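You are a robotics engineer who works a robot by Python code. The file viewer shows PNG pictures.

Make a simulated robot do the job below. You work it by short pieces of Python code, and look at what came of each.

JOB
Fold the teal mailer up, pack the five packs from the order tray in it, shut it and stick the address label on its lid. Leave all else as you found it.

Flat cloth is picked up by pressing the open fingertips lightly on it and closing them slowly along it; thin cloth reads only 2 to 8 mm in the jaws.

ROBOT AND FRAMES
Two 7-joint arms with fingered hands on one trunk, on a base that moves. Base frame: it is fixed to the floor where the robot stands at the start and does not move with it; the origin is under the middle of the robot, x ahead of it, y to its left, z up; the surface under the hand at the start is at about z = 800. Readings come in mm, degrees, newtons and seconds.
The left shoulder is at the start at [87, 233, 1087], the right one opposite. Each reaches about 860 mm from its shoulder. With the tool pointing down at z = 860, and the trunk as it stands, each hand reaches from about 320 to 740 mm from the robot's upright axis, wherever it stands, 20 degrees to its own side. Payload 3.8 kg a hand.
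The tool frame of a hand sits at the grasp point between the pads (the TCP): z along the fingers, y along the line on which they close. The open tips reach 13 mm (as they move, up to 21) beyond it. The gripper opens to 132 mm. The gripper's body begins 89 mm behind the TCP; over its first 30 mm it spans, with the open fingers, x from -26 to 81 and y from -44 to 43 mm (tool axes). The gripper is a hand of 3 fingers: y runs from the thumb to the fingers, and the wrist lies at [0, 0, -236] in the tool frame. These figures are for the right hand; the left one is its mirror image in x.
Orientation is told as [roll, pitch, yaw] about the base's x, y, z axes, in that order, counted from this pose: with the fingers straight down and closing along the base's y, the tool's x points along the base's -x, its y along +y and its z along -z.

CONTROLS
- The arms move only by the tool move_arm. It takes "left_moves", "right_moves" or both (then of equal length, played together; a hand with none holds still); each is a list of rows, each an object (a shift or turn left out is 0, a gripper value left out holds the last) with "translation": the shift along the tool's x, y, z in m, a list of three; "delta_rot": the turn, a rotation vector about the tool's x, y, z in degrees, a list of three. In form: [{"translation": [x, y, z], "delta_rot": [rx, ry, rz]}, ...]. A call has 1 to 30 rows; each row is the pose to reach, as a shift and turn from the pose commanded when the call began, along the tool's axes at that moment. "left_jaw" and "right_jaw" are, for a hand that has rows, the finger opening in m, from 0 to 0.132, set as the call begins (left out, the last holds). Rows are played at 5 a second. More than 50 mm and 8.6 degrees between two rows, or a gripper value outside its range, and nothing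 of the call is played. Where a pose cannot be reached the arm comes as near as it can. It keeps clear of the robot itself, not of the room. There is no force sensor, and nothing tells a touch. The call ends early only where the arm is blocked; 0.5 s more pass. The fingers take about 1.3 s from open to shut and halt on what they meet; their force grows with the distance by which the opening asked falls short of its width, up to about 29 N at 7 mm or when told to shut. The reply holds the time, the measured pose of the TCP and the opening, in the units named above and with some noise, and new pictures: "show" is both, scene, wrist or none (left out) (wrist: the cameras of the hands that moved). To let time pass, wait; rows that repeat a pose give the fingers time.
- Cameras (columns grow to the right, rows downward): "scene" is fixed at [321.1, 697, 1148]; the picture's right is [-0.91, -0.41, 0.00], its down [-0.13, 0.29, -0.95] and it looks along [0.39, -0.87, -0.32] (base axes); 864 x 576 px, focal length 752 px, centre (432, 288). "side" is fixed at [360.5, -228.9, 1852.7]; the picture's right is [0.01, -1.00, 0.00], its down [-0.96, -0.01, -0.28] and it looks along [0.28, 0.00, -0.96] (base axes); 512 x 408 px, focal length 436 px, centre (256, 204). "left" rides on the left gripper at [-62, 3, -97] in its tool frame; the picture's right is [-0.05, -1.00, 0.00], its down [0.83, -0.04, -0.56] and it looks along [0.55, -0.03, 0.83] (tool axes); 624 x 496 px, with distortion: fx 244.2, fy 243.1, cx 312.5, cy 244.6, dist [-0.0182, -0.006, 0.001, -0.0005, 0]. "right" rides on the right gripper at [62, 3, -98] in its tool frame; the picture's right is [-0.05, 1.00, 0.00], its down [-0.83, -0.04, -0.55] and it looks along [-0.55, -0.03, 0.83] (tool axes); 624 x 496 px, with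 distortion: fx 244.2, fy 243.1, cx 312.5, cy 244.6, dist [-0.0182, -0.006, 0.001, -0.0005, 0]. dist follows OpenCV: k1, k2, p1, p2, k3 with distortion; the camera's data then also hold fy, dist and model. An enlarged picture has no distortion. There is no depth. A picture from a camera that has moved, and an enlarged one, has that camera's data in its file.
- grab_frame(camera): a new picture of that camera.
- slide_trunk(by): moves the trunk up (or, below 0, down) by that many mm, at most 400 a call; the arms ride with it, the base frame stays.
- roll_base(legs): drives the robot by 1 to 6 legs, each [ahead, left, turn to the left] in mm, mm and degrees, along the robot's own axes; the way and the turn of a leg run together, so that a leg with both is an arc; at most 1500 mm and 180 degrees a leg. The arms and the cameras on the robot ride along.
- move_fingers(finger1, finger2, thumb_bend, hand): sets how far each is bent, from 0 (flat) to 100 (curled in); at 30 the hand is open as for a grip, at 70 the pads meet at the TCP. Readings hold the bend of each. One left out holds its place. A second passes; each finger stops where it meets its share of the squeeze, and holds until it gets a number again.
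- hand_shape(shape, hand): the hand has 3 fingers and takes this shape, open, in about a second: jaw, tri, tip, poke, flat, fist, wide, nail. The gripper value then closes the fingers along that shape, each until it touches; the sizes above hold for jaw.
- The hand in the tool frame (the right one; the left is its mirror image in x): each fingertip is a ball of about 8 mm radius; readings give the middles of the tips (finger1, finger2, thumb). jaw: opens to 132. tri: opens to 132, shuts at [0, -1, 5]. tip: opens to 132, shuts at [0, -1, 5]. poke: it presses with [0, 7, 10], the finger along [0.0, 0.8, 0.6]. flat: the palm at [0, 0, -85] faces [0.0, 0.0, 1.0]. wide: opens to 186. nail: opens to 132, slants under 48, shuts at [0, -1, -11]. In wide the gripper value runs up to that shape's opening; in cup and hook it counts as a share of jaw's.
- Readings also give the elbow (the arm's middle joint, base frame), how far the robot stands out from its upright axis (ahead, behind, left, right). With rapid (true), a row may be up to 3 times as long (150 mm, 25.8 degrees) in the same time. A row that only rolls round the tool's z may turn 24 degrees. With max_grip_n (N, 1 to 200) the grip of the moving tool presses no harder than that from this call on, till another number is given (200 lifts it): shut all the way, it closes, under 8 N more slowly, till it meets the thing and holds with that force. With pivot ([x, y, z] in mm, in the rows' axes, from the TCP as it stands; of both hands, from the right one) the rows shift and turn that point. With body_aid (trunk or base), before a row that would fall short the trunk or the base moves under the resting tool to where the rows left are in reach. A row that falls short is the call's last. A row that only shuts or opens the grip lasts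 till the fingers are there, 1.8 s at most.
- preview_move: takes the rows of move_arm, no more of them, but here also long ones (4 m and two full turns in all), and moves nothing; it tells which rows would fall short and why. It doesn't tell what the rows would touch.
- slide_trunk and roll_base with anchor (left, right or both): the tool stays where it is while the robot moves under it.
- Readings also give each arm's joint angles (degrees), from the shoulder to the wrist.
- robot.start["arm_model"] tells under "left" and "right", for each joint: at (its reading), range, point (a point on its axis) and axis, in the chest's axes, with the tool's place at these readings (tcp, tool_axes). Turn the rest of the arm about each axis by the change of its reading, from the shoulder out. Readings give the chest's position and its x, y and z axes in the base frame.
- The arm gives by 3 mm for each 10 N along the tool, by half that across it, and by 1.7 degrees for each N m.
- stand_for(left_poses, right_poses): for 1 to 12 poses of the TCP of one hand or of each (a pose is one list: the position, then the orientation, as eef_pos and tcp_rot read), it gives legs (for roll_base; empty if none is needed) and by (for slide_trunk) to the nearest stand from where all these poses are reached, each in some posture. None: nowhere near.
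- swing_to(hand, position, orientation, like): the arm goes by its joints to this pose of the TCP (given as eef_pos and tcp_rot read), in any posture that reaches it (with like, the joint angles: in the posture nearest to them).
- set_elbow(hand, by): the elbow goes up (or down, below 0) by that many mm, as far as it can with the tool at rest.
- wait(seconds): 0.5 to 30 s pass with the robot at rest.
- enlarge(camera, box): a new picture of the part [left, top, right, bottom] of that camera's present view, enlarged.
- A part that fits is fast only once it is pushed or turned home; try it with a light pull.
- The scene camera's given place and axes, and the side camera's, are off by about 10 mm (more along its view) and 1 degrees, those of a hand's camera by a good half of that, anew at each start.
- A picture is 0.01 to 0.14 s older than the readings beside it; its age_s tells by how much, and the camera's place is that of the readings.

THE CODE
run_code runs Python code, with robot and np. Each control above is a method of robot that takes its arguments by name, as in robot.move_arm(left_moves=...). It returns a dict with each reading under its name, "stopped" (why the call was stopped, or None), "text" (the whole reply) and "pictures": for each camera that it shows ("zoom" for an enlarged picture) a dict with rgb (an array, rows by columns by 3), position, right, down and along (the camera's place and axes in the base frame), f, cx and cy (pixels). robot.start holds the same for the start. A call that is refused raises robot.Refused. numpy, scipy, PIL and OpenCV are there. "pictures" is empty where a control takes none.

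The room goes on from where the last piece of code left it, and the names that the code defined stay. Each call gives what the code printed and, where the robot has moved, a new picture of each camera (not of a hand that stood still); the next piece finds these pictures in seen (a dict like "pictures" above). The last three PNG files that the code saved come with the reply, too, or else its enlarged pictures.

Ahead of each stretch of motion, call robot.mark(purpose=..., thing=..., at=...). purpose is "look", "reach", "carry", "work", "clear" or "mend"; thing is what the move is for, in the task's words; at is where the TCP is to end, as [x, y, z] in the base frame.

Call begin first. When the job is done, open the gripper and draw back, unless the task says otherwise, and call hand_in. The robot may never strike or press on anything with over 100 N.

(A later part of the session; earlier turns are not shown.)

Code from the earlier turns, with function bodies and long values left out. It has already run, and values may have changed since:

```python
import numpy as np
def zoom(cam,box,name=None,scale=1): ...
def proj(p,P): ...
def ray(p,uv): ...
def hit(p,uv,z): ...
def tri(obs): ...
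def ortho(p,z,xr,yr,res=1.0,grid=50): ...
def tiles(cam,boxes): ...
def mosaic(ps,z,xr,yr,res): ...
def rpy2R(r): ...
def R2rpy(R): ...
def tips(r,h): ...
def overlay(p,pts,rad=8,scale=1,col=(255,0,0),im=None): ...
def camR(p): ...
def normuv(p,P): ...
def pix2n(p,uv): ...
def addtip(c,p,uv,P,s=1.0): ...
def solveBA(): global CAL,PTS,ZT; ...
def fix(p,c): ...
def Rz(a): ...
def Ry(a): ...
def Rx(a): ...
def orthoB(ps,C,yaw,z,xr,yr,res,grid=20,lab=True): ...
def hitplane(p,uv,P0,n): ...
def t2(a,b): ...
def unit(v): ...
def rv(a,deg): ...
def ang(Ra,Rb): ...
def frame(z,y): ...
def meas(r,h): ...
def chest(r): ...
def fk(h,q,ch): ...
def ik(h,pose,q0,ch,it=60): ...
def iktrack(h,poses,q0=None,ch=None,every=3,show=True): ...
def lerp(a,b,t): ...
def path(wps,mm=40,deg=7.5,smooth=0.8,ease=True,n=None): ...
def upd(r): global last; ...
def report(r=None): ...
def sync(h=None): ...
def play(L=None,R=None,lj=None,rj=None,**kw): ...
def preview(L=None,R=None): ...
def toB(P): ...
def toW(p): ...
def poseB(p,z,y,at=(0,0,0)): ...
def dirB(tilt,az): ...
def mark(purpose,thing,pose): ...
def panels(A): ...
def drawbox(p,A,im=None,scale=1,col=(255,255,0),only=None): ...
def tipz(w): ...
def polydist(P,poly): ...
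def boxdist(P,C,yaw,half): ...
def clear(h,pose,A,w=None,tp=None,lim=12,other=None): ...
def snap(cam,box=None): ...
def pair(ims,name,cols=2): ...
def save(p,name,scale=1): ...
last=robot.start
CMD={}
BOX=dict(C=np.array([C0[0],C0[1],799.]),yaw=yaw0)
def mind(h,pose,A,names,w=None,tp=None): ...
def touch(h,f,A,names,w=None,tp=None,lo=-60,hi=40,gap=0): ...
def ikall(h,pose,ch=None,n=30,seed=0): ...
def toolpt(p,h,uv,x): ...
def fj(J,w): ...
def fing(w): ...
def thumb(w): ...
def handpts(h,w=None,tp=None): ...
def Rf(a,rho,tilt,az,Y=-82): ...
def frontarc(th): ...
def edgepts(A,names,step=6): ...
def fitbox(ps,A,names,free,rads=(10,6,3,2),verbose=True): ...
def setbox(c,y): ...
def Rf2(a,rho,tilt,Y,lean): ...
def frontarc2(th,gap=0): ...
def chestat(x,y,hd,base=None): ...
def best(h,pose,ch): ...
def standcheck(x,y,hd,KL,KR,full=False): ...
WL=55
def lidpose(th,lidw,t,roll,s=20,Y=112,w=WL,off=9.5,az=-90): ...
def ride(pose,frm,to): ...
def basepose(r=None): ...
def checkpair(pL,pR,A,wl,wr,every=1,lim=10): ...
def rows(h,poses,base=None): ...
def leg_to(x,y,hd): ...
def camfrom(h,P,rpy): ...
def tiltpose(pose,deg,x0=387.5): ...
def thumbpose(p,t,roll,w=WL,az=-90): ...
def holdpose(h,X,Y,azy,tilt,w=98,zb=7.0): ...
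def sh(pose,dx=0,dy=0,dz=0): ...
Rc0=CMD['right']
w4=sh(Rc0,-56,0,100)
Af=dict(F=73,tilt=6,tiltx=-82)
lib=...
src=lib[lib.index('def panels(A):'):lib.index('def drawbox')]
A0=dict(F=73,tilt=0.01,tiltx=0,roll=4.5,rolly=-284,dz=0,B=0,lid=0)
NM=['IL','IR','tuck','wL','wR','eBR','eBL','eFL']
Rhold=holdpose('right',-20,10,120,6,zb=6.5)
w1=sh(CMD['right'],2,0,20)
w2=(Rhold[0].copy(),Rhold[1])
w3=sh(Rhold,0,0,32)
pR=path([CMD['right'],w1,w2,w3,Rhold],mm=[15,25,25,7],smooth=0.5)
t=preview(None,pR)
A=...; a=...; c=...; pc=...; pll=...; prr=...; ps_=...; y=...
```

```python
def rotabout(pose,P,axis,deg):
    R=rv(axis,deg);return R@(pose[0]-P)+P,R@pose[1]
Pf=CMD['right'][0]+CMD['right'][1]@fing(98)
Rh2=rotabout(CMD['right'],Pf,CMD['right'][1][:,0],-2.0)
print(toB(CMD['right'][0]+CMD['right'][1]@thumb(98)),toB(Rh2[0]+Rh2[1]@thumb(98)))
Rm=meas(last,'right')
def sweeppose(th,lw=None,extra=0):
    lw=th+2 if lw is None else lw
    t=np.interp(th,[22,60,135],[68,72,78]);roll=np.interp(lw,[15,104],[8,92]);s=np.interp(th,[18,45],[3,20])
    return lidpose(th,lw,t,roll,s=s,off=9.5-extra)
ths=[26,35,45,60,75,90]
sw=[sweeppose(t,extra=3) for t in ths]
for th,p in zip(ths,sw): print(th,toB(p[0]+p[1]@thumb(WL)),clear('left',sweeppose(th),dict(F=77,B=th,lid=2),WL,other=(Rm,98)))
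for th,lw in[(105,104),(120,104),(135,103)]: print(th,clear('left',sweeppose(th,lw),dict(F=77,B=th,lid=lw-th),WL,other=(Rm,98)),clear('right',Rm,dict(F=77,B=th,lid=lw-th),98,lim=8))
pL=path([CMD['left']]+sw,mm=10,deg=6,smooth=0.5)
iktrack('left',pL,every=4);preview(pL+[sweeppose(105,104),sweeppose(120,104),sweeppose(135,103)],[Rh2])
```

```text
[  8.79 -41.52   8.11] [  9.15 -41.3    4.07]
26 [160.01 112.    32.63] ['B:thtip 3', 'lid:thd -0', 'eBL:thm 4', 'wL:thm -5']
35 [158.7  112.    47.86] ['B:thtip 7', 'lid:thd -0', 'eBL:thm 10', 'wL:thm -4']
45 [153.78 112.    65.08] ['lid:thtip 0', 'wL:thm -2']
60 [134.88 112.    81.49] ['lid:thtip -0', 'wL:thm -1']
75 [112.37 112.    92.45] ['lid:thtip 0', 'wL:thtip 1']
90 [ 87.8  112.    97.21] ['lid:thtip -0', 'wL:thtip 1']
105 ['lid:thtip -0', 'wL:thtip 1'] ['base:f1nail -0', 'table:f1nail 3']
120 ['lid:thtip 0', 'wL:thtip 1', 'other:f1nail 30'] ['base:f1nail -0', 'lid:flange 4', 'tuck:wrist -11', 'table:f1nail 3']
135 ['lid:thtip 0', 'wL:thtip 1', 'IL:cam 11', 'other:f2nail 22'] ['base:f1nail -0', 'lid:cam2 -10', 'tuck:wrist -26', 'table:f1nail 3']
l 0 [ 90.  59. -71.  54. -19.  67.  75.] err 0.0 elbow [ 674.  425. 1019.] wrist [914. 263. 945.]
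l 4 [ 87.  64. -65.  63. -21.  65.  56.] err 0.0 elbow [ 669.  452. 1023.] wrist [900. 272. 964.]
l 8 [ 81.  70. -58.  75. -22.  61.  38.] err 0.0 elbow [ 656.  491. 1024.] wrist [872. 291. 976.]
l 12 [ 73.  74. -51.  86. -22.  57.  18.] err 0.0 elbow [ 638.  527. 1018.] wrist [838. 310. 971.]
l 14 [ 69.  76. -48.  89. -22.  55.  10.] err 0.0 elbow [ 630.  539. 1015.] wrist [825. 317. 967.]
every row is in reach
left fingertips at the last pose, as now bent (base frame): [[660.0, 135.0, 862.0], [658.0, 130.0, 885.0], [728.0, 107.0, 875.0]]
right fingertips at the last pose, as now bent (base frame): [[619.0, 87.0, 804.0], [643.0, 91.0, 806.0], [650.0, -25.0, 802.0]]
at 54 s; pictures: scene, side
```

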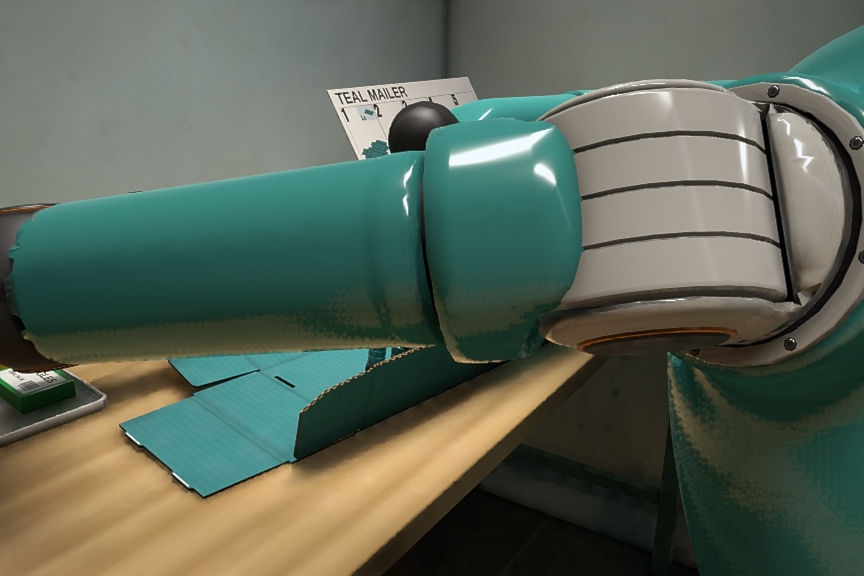

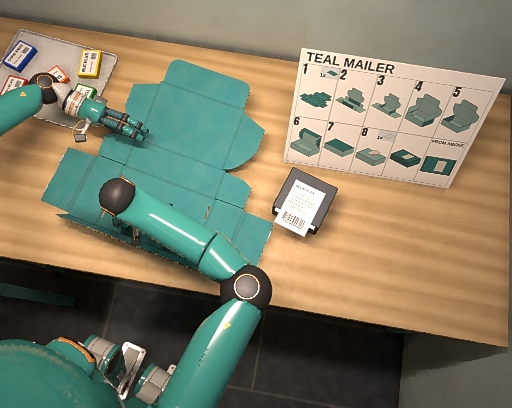

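```python
def look(A0,names,free,rads=(8,5,3,2),side=[30,70,290,300],use='slr',set_=True):
    global pll,pc,ps_,prr
    pll=snap('left');pc=snap('scene',[110,200,680,540]);ps_=snap('side',side);prr=snap('right')
    ps=[dict(s=ps_,c=pc,l=pll,r=prr)[k] for k in use]
    A,c,y=fitbox(ps,A0,names,free,rads=rads)
    if set_: setbox(c,y)
    drawbox(ps_,A,scale=2).save('a.png');pair([drawbox(pll,A),drawbox(prr,A)],'b.png')
    return A
mark('work',"mailer's back wall",sw[-1])
r=play(pL,[Rh2]);report();print(toB(tips(r,'right')),toB(tips(r,'left')))
A=look(dict(F=77,B=88,lid=2,tilt=0.01,tiltx=-82),['IL','IR','tuck','wL','wR','eBR','eBL','eFL','F'],['x','y','yaw','tilt','B','lid'],side=[20,50,300,300],use='slrc')
```

```text
t 57.8 stopped None
  left [744.8 102.5 902.9] box [ 52.2 112.4 103.9] err [ 0.2 -1.6 -0. ] 0.3 deg w 54.3 q [ 70.  76. -50.  90. -21.  55.  10.]
  right [641.4  32.2 817.7] box [-19.9  10.3  18.7] err [1.2 0.5 8.6] 1.0 deg w 96.9 q [108.  33. -72.  95. -99.  86. 140.]
[[-58.82  54.24  13.8 ]
 [-37.41  66.43  15.71]
 [  8.52 -39.87  13.6 ]] [[ 15.97 109.01  96.53]
 [ 20.13 103.63 120.1 ]
 [ 87.63 110.21  96.7 ]]
fit [656.9  14.9 799. ] -20.9 {'F': 77.0, 'B': 94.4, 'lid': -3.0, 'tilt': 0.5, 'tiltx': -82.0} inl 389 of 474
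at 58 s; pictures: scene, left, side, a.png, b.png
```

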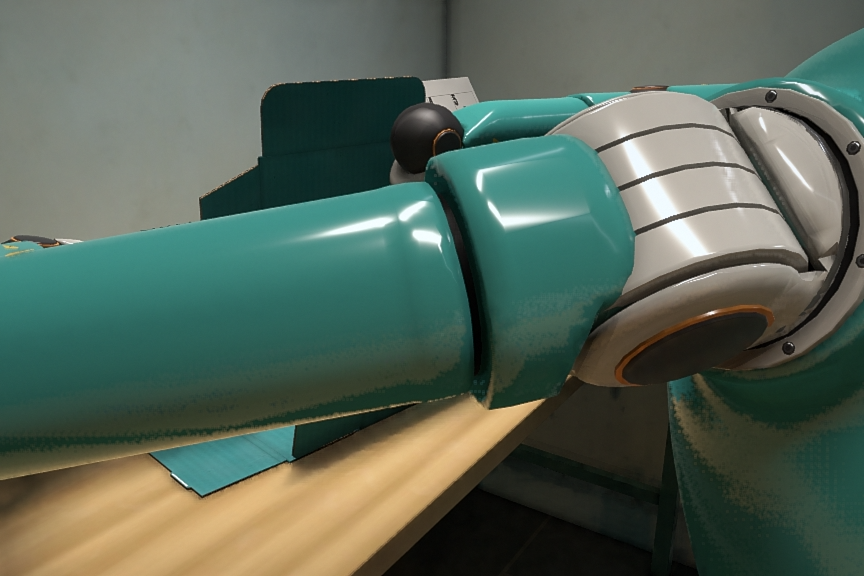

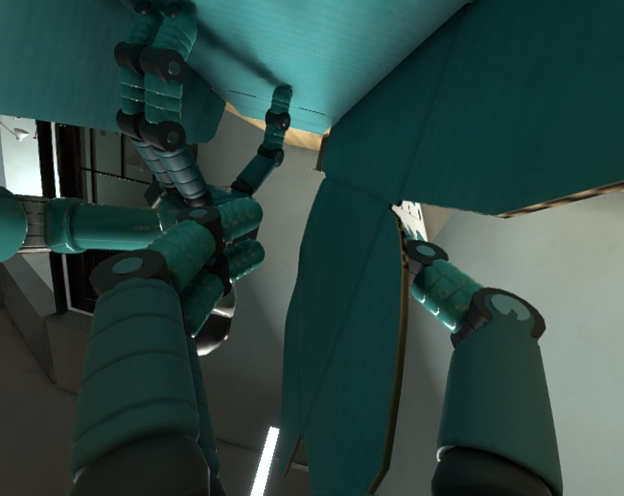

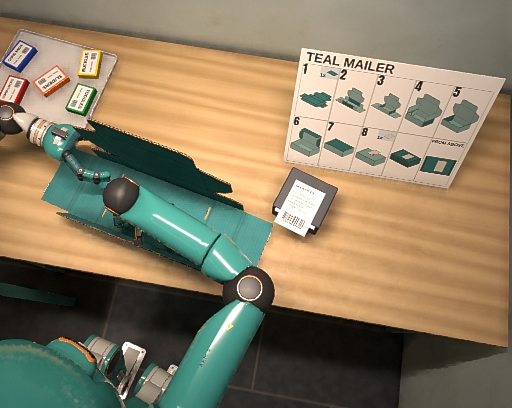

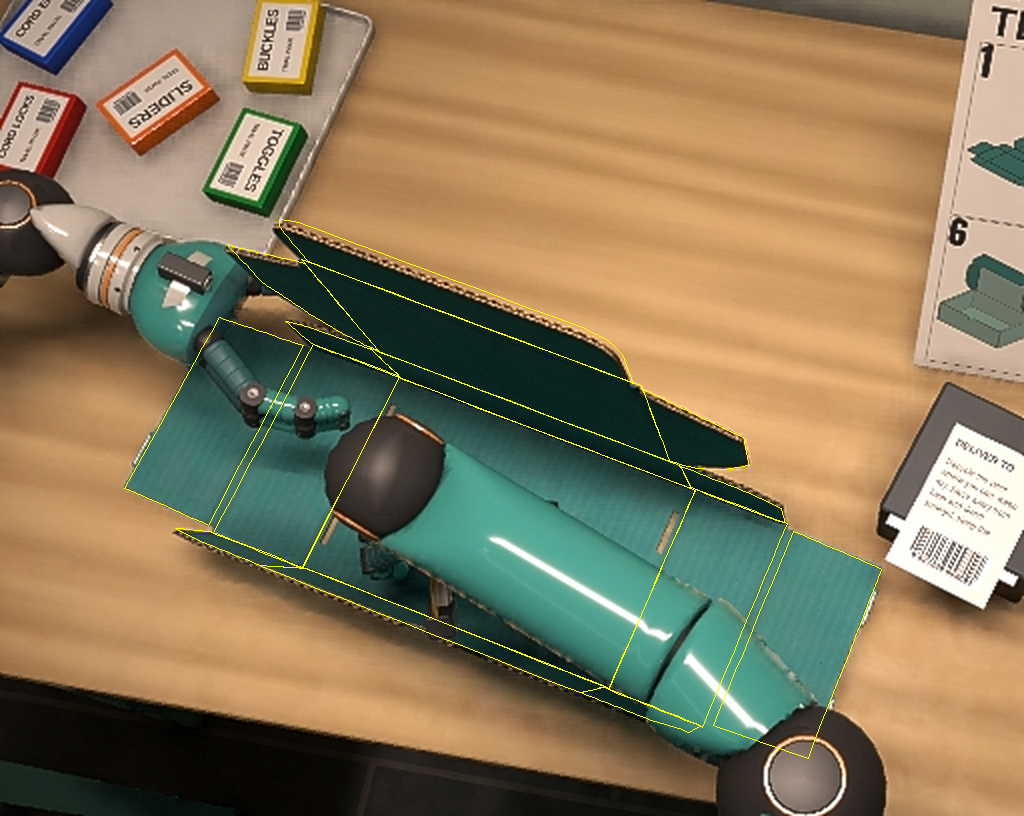

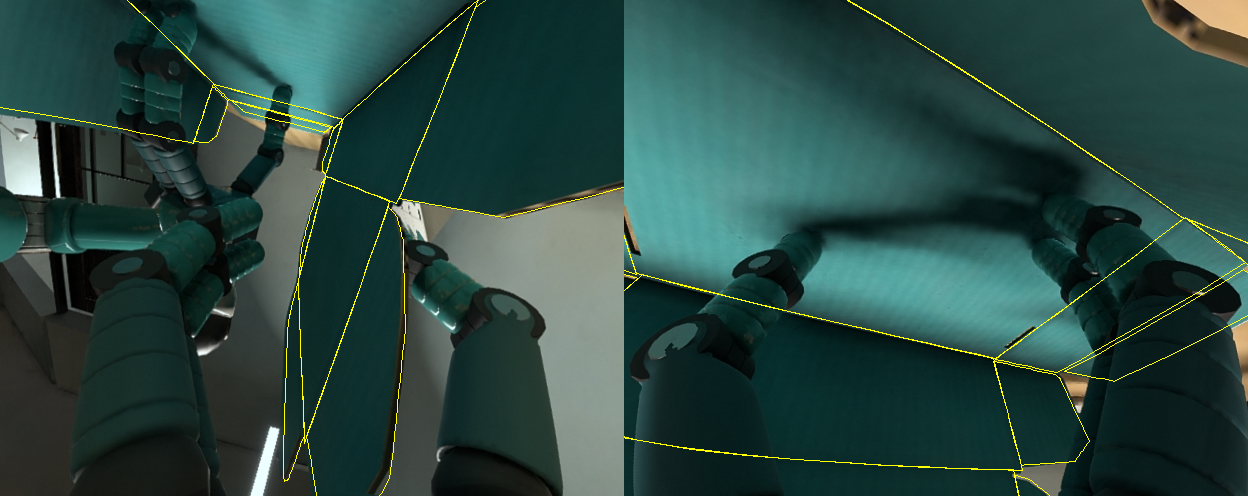

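```python
Pm=CMD['right'][0]+CMD['right'][1]@np.array([0,0,5.])
for sg in(1,-1):
    q=rotabout(CMD['right'],Pm,CMD['right'][1][:,1],sg*10)
    if toB(q[0]-236*q[1][:,2])[0]<toB(CMD['right'][0]-236*CMD['right'][1][:,2])[0]: Rh3=sh(q,0,0,2.5)
print(toB(Rh3[0]-236*Rh3[1][:,2]),clear('right',sh(Rh3,0,0,7),dict(F=77,B=120,lid=-7),98,lim=8))
def sweep2(th,lw):
    t=np.interp(th,[22,60,135],[68,72,78]);roll=np.interp(lw,[15,104,125],[8,92,100])
    return lidpose(th,lw,t,roll,s=20,off=10.5)
sw=[sweep2(105,102),sweep2(113,110),sweep2(121,114)]
print(clear('left',sw[-1],dict(F=77,B=121,lid=-7),WL,other=(Rh3,98)))
pL=path([CMD['left']]+sw,mm=7,deg=6,smooth=0.5);pR=path([CMD['right'],Rh3],deg=3)
t=preview(pL,pR)
if 'short' not in t:
    mark('work',"mailer's back wall",sw[-1])
    r=play(pL,pR);report();print(toB(tips(r,'right')),toB(tips(r,'left')))
    A=look(dict(F=77,B=120,lid=-6),['IL','IR','tuck','wL','wR','eBR','eBL','eFL','F'],['x','y','yaw','B','lid'],side=[20,50,300,300],use='slrc')
```

```text
[-74.29 -30.58 239.15] ['base:f1nail 1', 'F:f1m 8', 'lid:flange 7', 'tuck:wrist -12', 'table:f1nail 4']
['lid:thtip 1', 'wL:thtip 2']
every row is in reach
left fingertips at the last pose, as now bent (base frame): [[673.0, 131.0, 868.0], [669.0, 127.0, 891.0], [737.0, 103.0, 887.0]]
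right fingertips at the last pose, as now bent (base frame): [[620.0, 88.0, 804.0], [643.0, 91.0, 811.0], [650.0, -25.0, 805.0]]
t 59.9 stopped None
  left [706.6 119.  885.3] box [  9.3 115.   86.3] err [ 0.8 -1.8  0.4] 0.3 deg w 56.6 q [ 58.  78. -42.  97. -20.  52. -10.]
  right [638.3  31.3 818.2] box [-23.2   8.7  19.2] err [-1.1 -0.2  6.8] 0.5 deg w 97.3 q [ 106.   38.  -72.  105. -108.   80.  146.]
[[-61.61  52.97  13.01]
 [-40.82  64.92  19.  ]
 [  7.03 -40.21  14.19]] [[-23.91 113.45  69.84]
 [-26.4  109.04  93.84]
 [ 47.3  109.01  89.06]]
fit [657.7  16.5 799. ] -20.89 {'F': 77.0, 'B': 120.3, 'lid': -6.2} inl 412 of 549
at 60 s; pictures: scene, right, left, side, a.png, b.png
```

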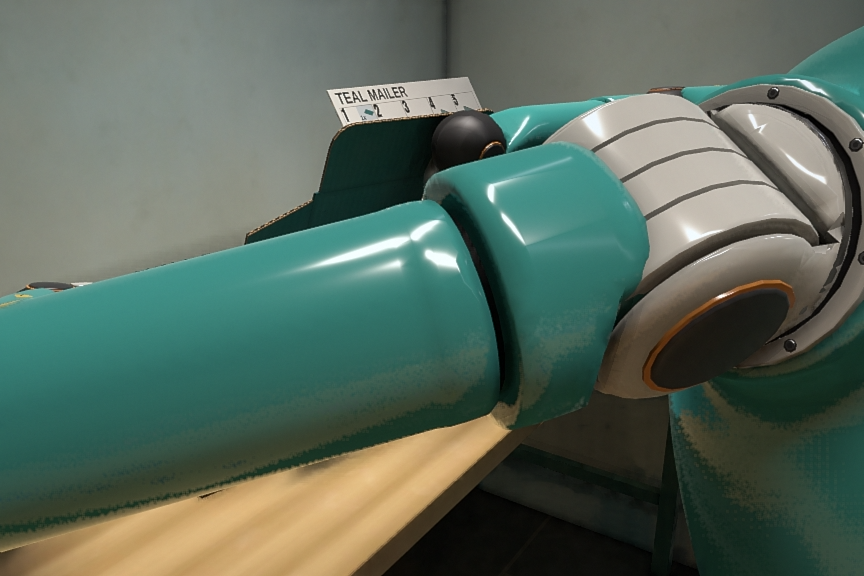

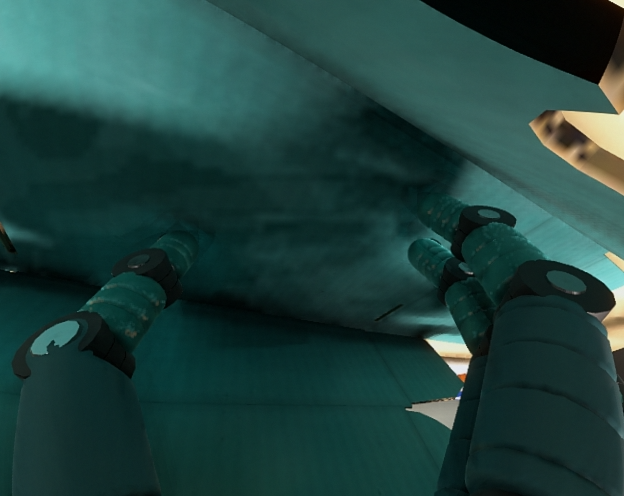

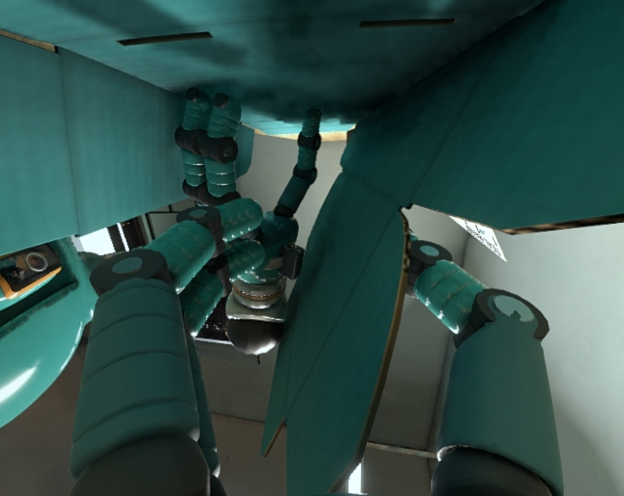

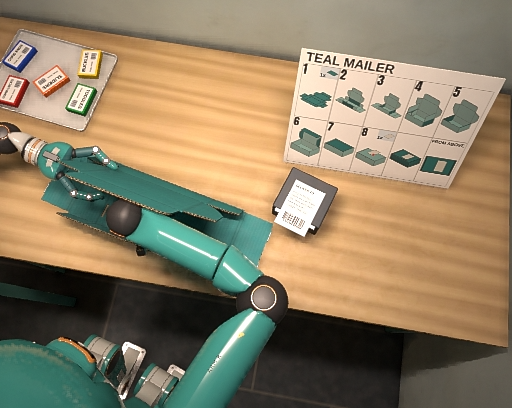

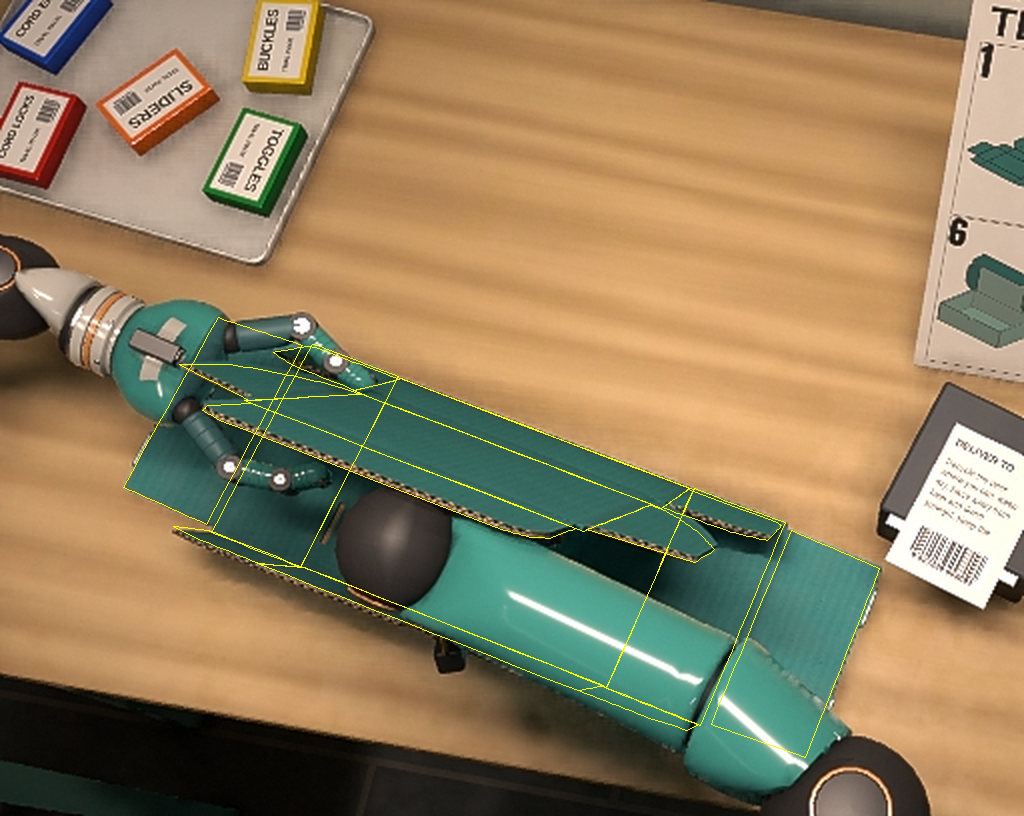

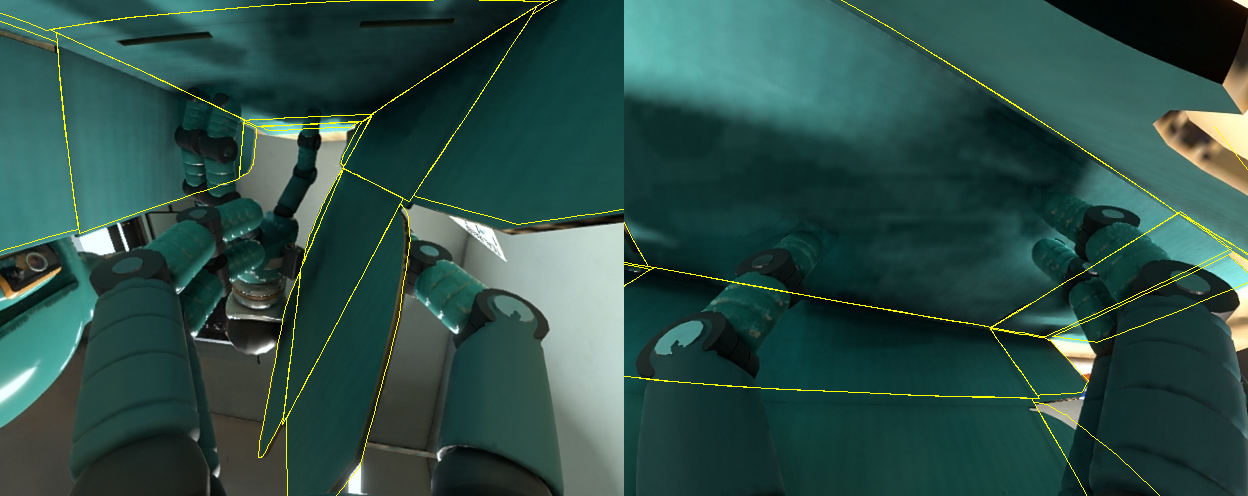

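```python
sw=[sweep2(105,102),sweep2(90,87),sweep2(75,72),sweep2(60,57),sweep2(48,45)]
pL=path([CMD['left']]+sw,mm=16,deg=7.5,smooth=0.5)
t=preview(pL,None)
if 'short' not in t:
    mark('clear',"mailer's back wall",sw[-1])
    r=play(pL,None);report()
    for b0 in(46,58):
        A=look(dict(F=77,B=b0,lid=-3),['tuck','wL','wR','eBR','eBL'],['B','lid'],side=[20,50,300,300],use='slr',rads=(12,8,4,2),set_=False)
```

```text
every row is in reach
left fingertips at the last pose, as now bent (base frame): [[786.0, 67.0, 910.0], [802.0, 56.0, 924.0], [842.0, 64.0, 860.0]]
t 63.1 stopped None
  left [818.5  68.5 892.6] box [131.7 106.   93.6] err [-0.4  0.5  0.1] 0.1 deg w 54.5 q [ 86.  65. -63.  64. -21.  65.  52.]
  right [639.6  31.5 818.8] box [-22.2   7.6  19.8] err [ 0.2 -0.   7.4] 0.4 deg w 96.6 q [ 106.   38.  -72.  105. -108.   80.  146.]
fit [657.7  16.5 799. ] -20.89 {'F': 77.0, 'B': 51.6, 'lid': -5.3} inl 301 of 357
fit [657.7  16.5 799. ] -20.89 {'F': 77.0, 'B': 51.6, 'lid': -4.8} inl 279 of 348
at 63 s; pictures: scene, left, side, a.png, b.png
```

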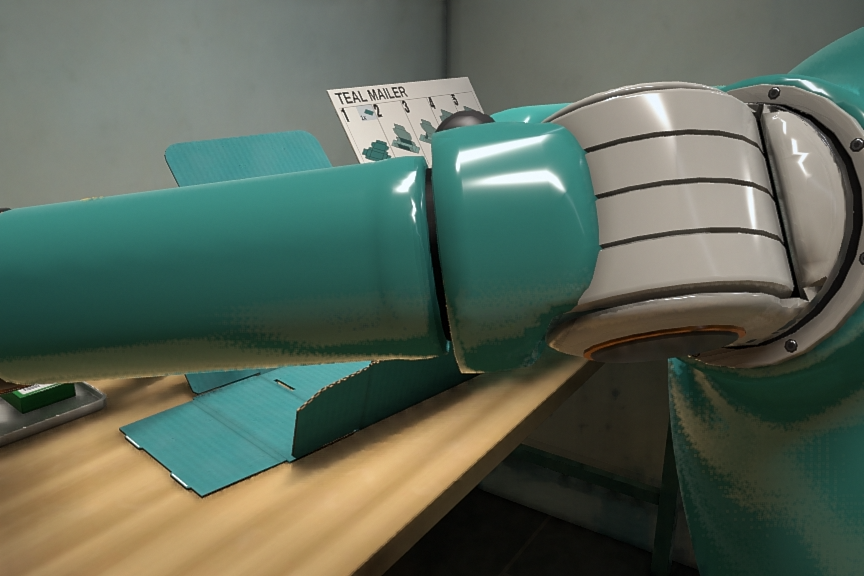

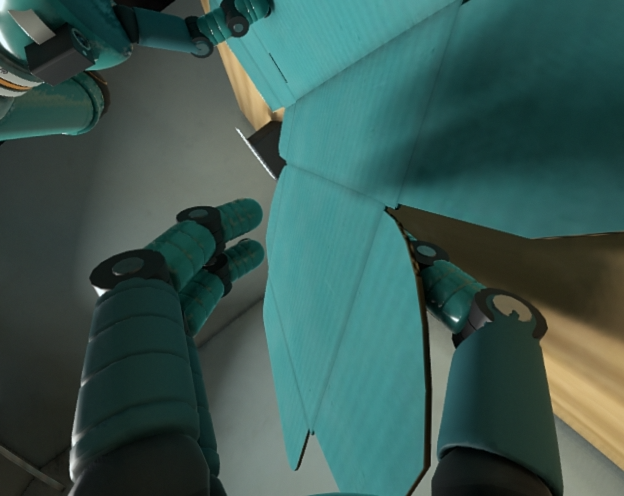

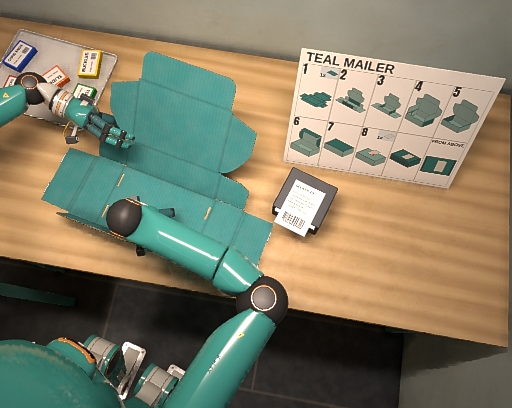

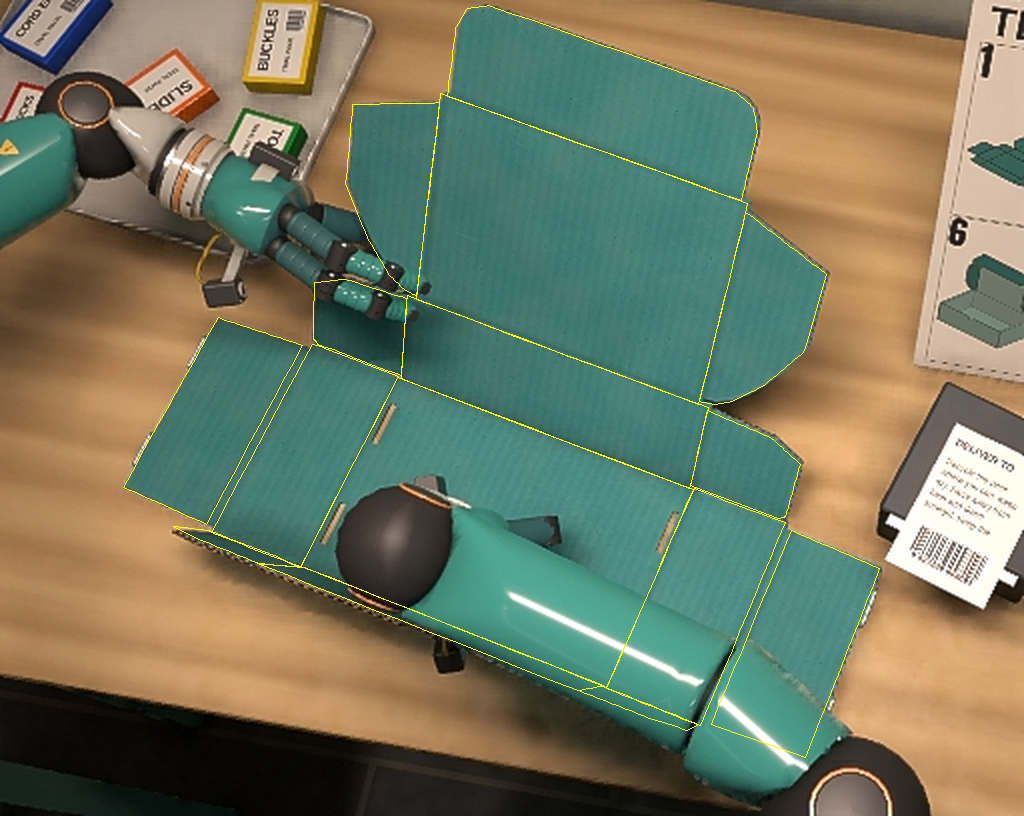

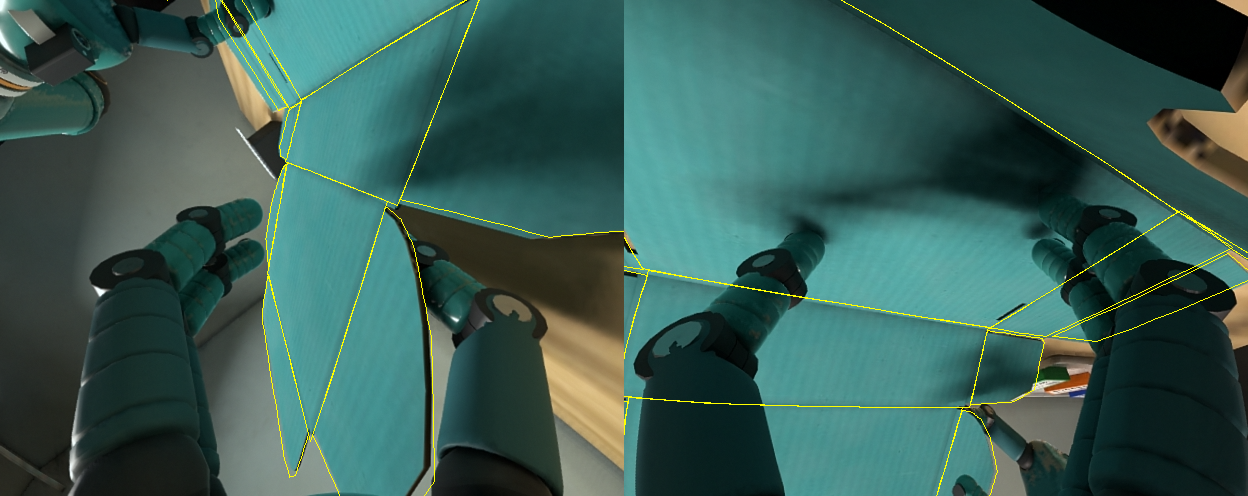

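```python
A=dict(F=77,B=51.6,lid=-5)
def earpt(side,wall,th,ph,s,rho,off=9.5):
    sg=1 if side=='L' else -1;sx=1 if wall=='B' else -1
    t,p=np.radians([th,ph]);h=np.array([sx*np.cos(t),0,np.sin(t)]);n=np.array([-sx*np.sin(t),0,np.cos(t)]);Y=np.array([0,sg,0.])
    e=np.cos(p)*Y+np.sin(p)*n;o=np.sin(p)*Y-np.cos(p)*n
    return np.array([sx*82,sg*123,1.5])+s*h+rho*e+off*o
Rm=meas(last,'right')
seq=[]
for ph,th in[(0,52),(20,60),(40,65),(65,62),(90,55),(112,50),(135,46)]:
    rho=np.interp(ph,[0,135],[62,55]);p=thumbpose(earpt('L','B',th,ph,44,rho),np.interp(ph,[0,135],[68,62]),38);seq.append(p)
    print(ph,toB(p[0]+p[1]@thumb(WL)),clear('left',p,dict(F=77,B=th,lid=-5,eBL=ph),WL,other=(Rm,98)))
e0=sh(CMD['left'],5,100,-2);e1=thumbpose(earpt('L','B',52,0,50,88,off=17),68,38);e2=thumbpose(earpt('L','B',52,0,44,62,off=14),68,38)
pA=path([CMD['left'],e0,e1,e2],mm=[22,20,14],smooth=0.5)
checkpair(pA,None,dict(A,B=48),WL,98,lim=6)
pB=path([e2]+seq[1:],mm=12,smooth=0.5)
iktrack('left',pA+pB,every=5);preview(pA+pB,None)
```

```text
0 [116.58 185.    30.32] ['eBL:thm -1']
20 [ 93.67 183.54  45.57] ['eBL:thtip -0']
40 [ 72.28 175.01  54.58] ['eBL:thtip 0']
65 [ 59.28 156.39  63.41] ['eBL:thtip 0']
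90 [ 60.27 132.5   70.43] ['eBL:thtip -0']
112 [ 67.64 110.76  70.98] ['eBL:thnail -0']
135 [79.76 90.83 64.83] ['eBL:thnail -2']
0 L ['lid:thtip 3', 'wL:thm -2'] R []
1 L ['wL:thd 2'] R []
7 L ['eBL:thtip 4'] R []
8 L ['eBL:thd 2'] R []
9 L ['eBL:thm -0'] R []
l 0 [ 86.  65. -63.  63. -21.  67.  51.] err 0.0 elbow [ 666.  462. 1023.] wrist [903. 286. 970.]
l 5 [ 83.  69. -63.  54. -19.  78.  44.] err 0.0 elbow [ 658.  486. 1023.] wrist [927. 370. 960.]
l 10 [ 79.  74. -62.  70. -20.  67.  44.] err 0.0 elbow [ 646.  515. 1025.] wrist [885. 353. 947.]
l 15 [ 77.  83. -62.  89. -20.  58.  50.] err 0.0 elbow [ 627.  553. 1057.] wrist [834. 351. 981.]
l 20 [ 83.  81. -64.  95. -27.  50.  60.] err 0.0 elbow [ 639.  534. 1063.] wrist [ 811.  297. 1004.]
l 23 [ 87.  76. -66.  92. -30.  49.  63.] err 0.0 elbow [ 651.  511. 1057.] wrist [ 814.  266. 1002.]
every row is in reach
left fingertips at the last pose, as now bent (base frame): [[705.0, 69.0, 906.0], [720.0, 55.0, 919.0], [763.0, 72.0, 864.0]]
at 63 s; pictures: scene, side
```

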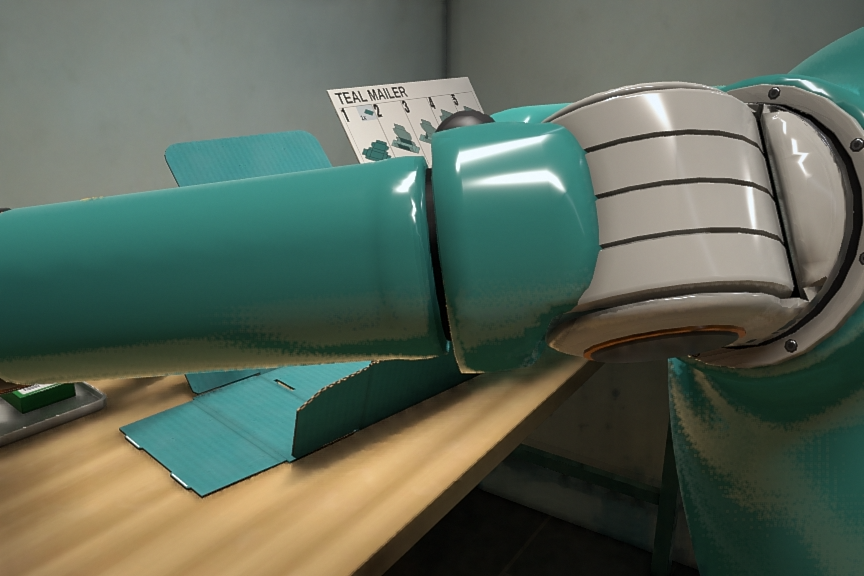

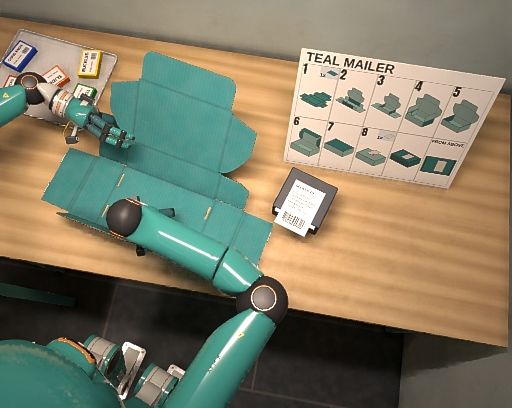

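```python
pA=path([CMD['left'],sh(CMD['left'],6,85,-8),e1],mm=[24,20],smooth=0.6)
checkpair(pA,None,dict(A,B=48),WL,98,lim=3)
mark('reach',"mailer's back-left ear",e1)
r=play(pA,None);report()
A=look(dict(F=77,B=49,lid=-5),['tuck','wL','wR','eBR','eBL'],['B','lid'],side=[20,50,300,300],use='slr',rads=(14,8,4,2),set_=False)
```

```text
0 L ['wL:thm -1'] R []
t 65.0 stopped None
  left [825.4 168.7 856.8] box [102.4 202.   57.8] err [-1.5 -1.  -0.9] 0.2 deg w 54.5 q [ 80.  73. -64.  63. -18.  73.  42.]
  right [639.6  32.3 819.2] box [-22.5   8.3  20.2] err [0.2 0.8 7.8] 0.3 deg w 96.2 q [ 106.   38.  -72.  105. -108.   80.  146.]
fit [657.7  16.5 799. ] -20.89 {'F': 77.0, 'B': 48.7, 'lid': -4.9} inl 326 of 373
at 65 s; pictures: scene, left, side, a.png, b.png
```

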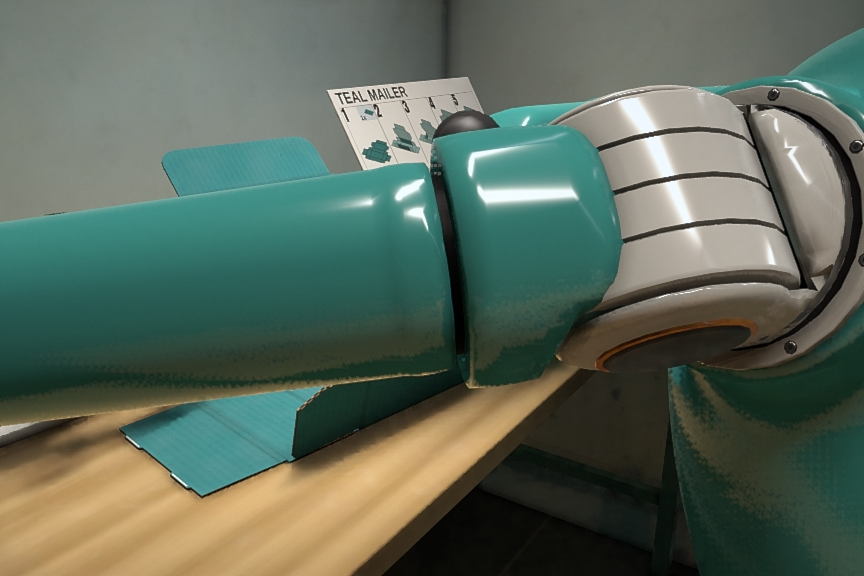

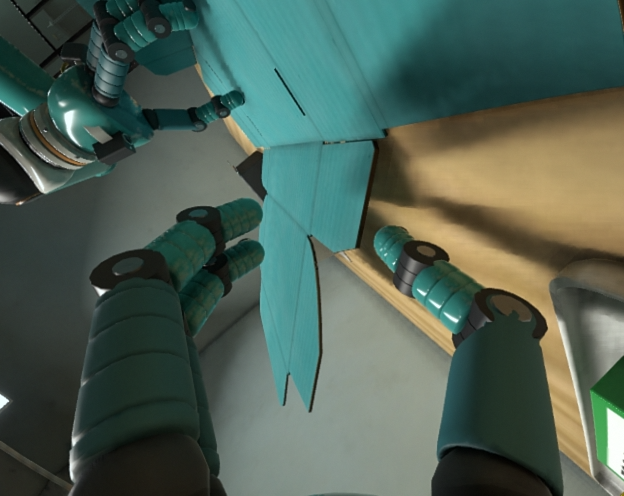

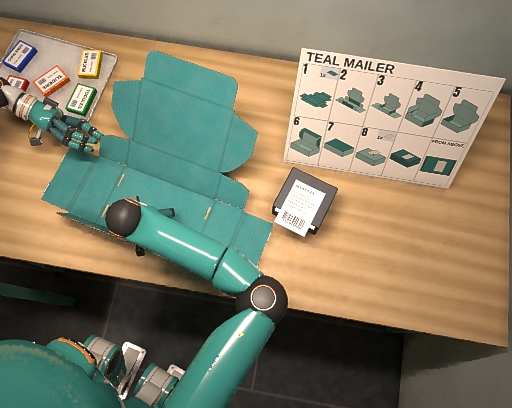

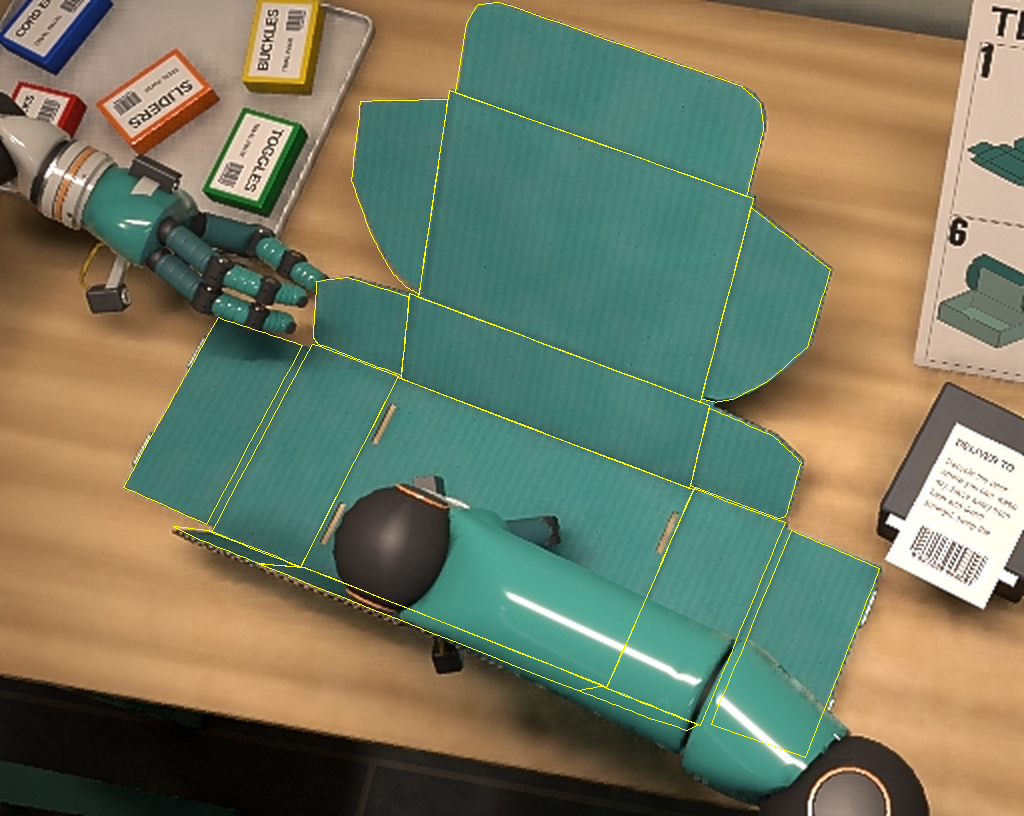

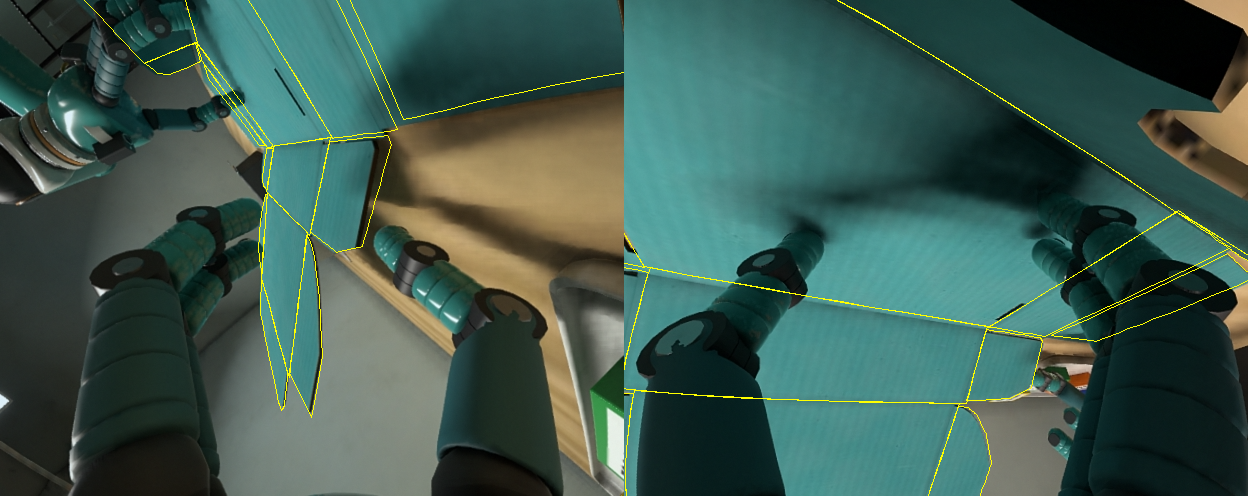

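```python
seq=[]
for ph,th in[(0,49),(20,57),(40,62),(65,59),(90,52),(112,47),(133,43)]:
    rho=np.interp(ph,[0,135],[60,54]);seq.append(thumbpose(earpt('L','B',th,ph,44,rho),np.interp(ph,[0,135],[68,62]),38))
e2=thumbpose(earpt('L','B',49,0,46,62,off=14),68,38)
pB=path([CMD['left'],e2]+seq[1:],mm=12,smooth=0.5)
mark('work',"mailer's back-left ear",seq[-1])
r=play(pB,None);report()
A=look(dict(F=77,B=45,lid=-5),['tuck','wL','wR','eBR'],['B','lid'],side=[20,50,300,300],use='slr',rads=(14,8,4,2),set_=False)
A=look(dict(A,eBL=130),['eBL'],['eBL'],side=[20,50,300,300],use='slr',rads=(10,6,3),set_=False)
```

```text
t 68.7 stopped None
  left [741.4  71.  892. ] box [58.8 80.8 93. ] err [-1.9 -1.3  0.5] 0.3 deg w 53.9 q [ 88.  76. -67.  92. -29.  50.  62.]
  right [639.8  32.8 819. ] box [-22.5   8.9  20. ] err [0.4 1.3 7.6] 0.5 deg w 97.1 q [ 106.   38.  -72.  105. -108.   80.  147.]
fit [657.7  16.5 799. ] -20.89 {'F': 77.0, 'B': 43.4, 'lid': -5.2} inl 249 of 267
fit [657.7  16.5 799. ] -20.89 {'F': 77.0, 'B': 43.4, 'lid': -5.2, 'eBL': 133.8} inl 32 of 82
at 69 s; pictures: scene, left, side, a.png, b.png
```

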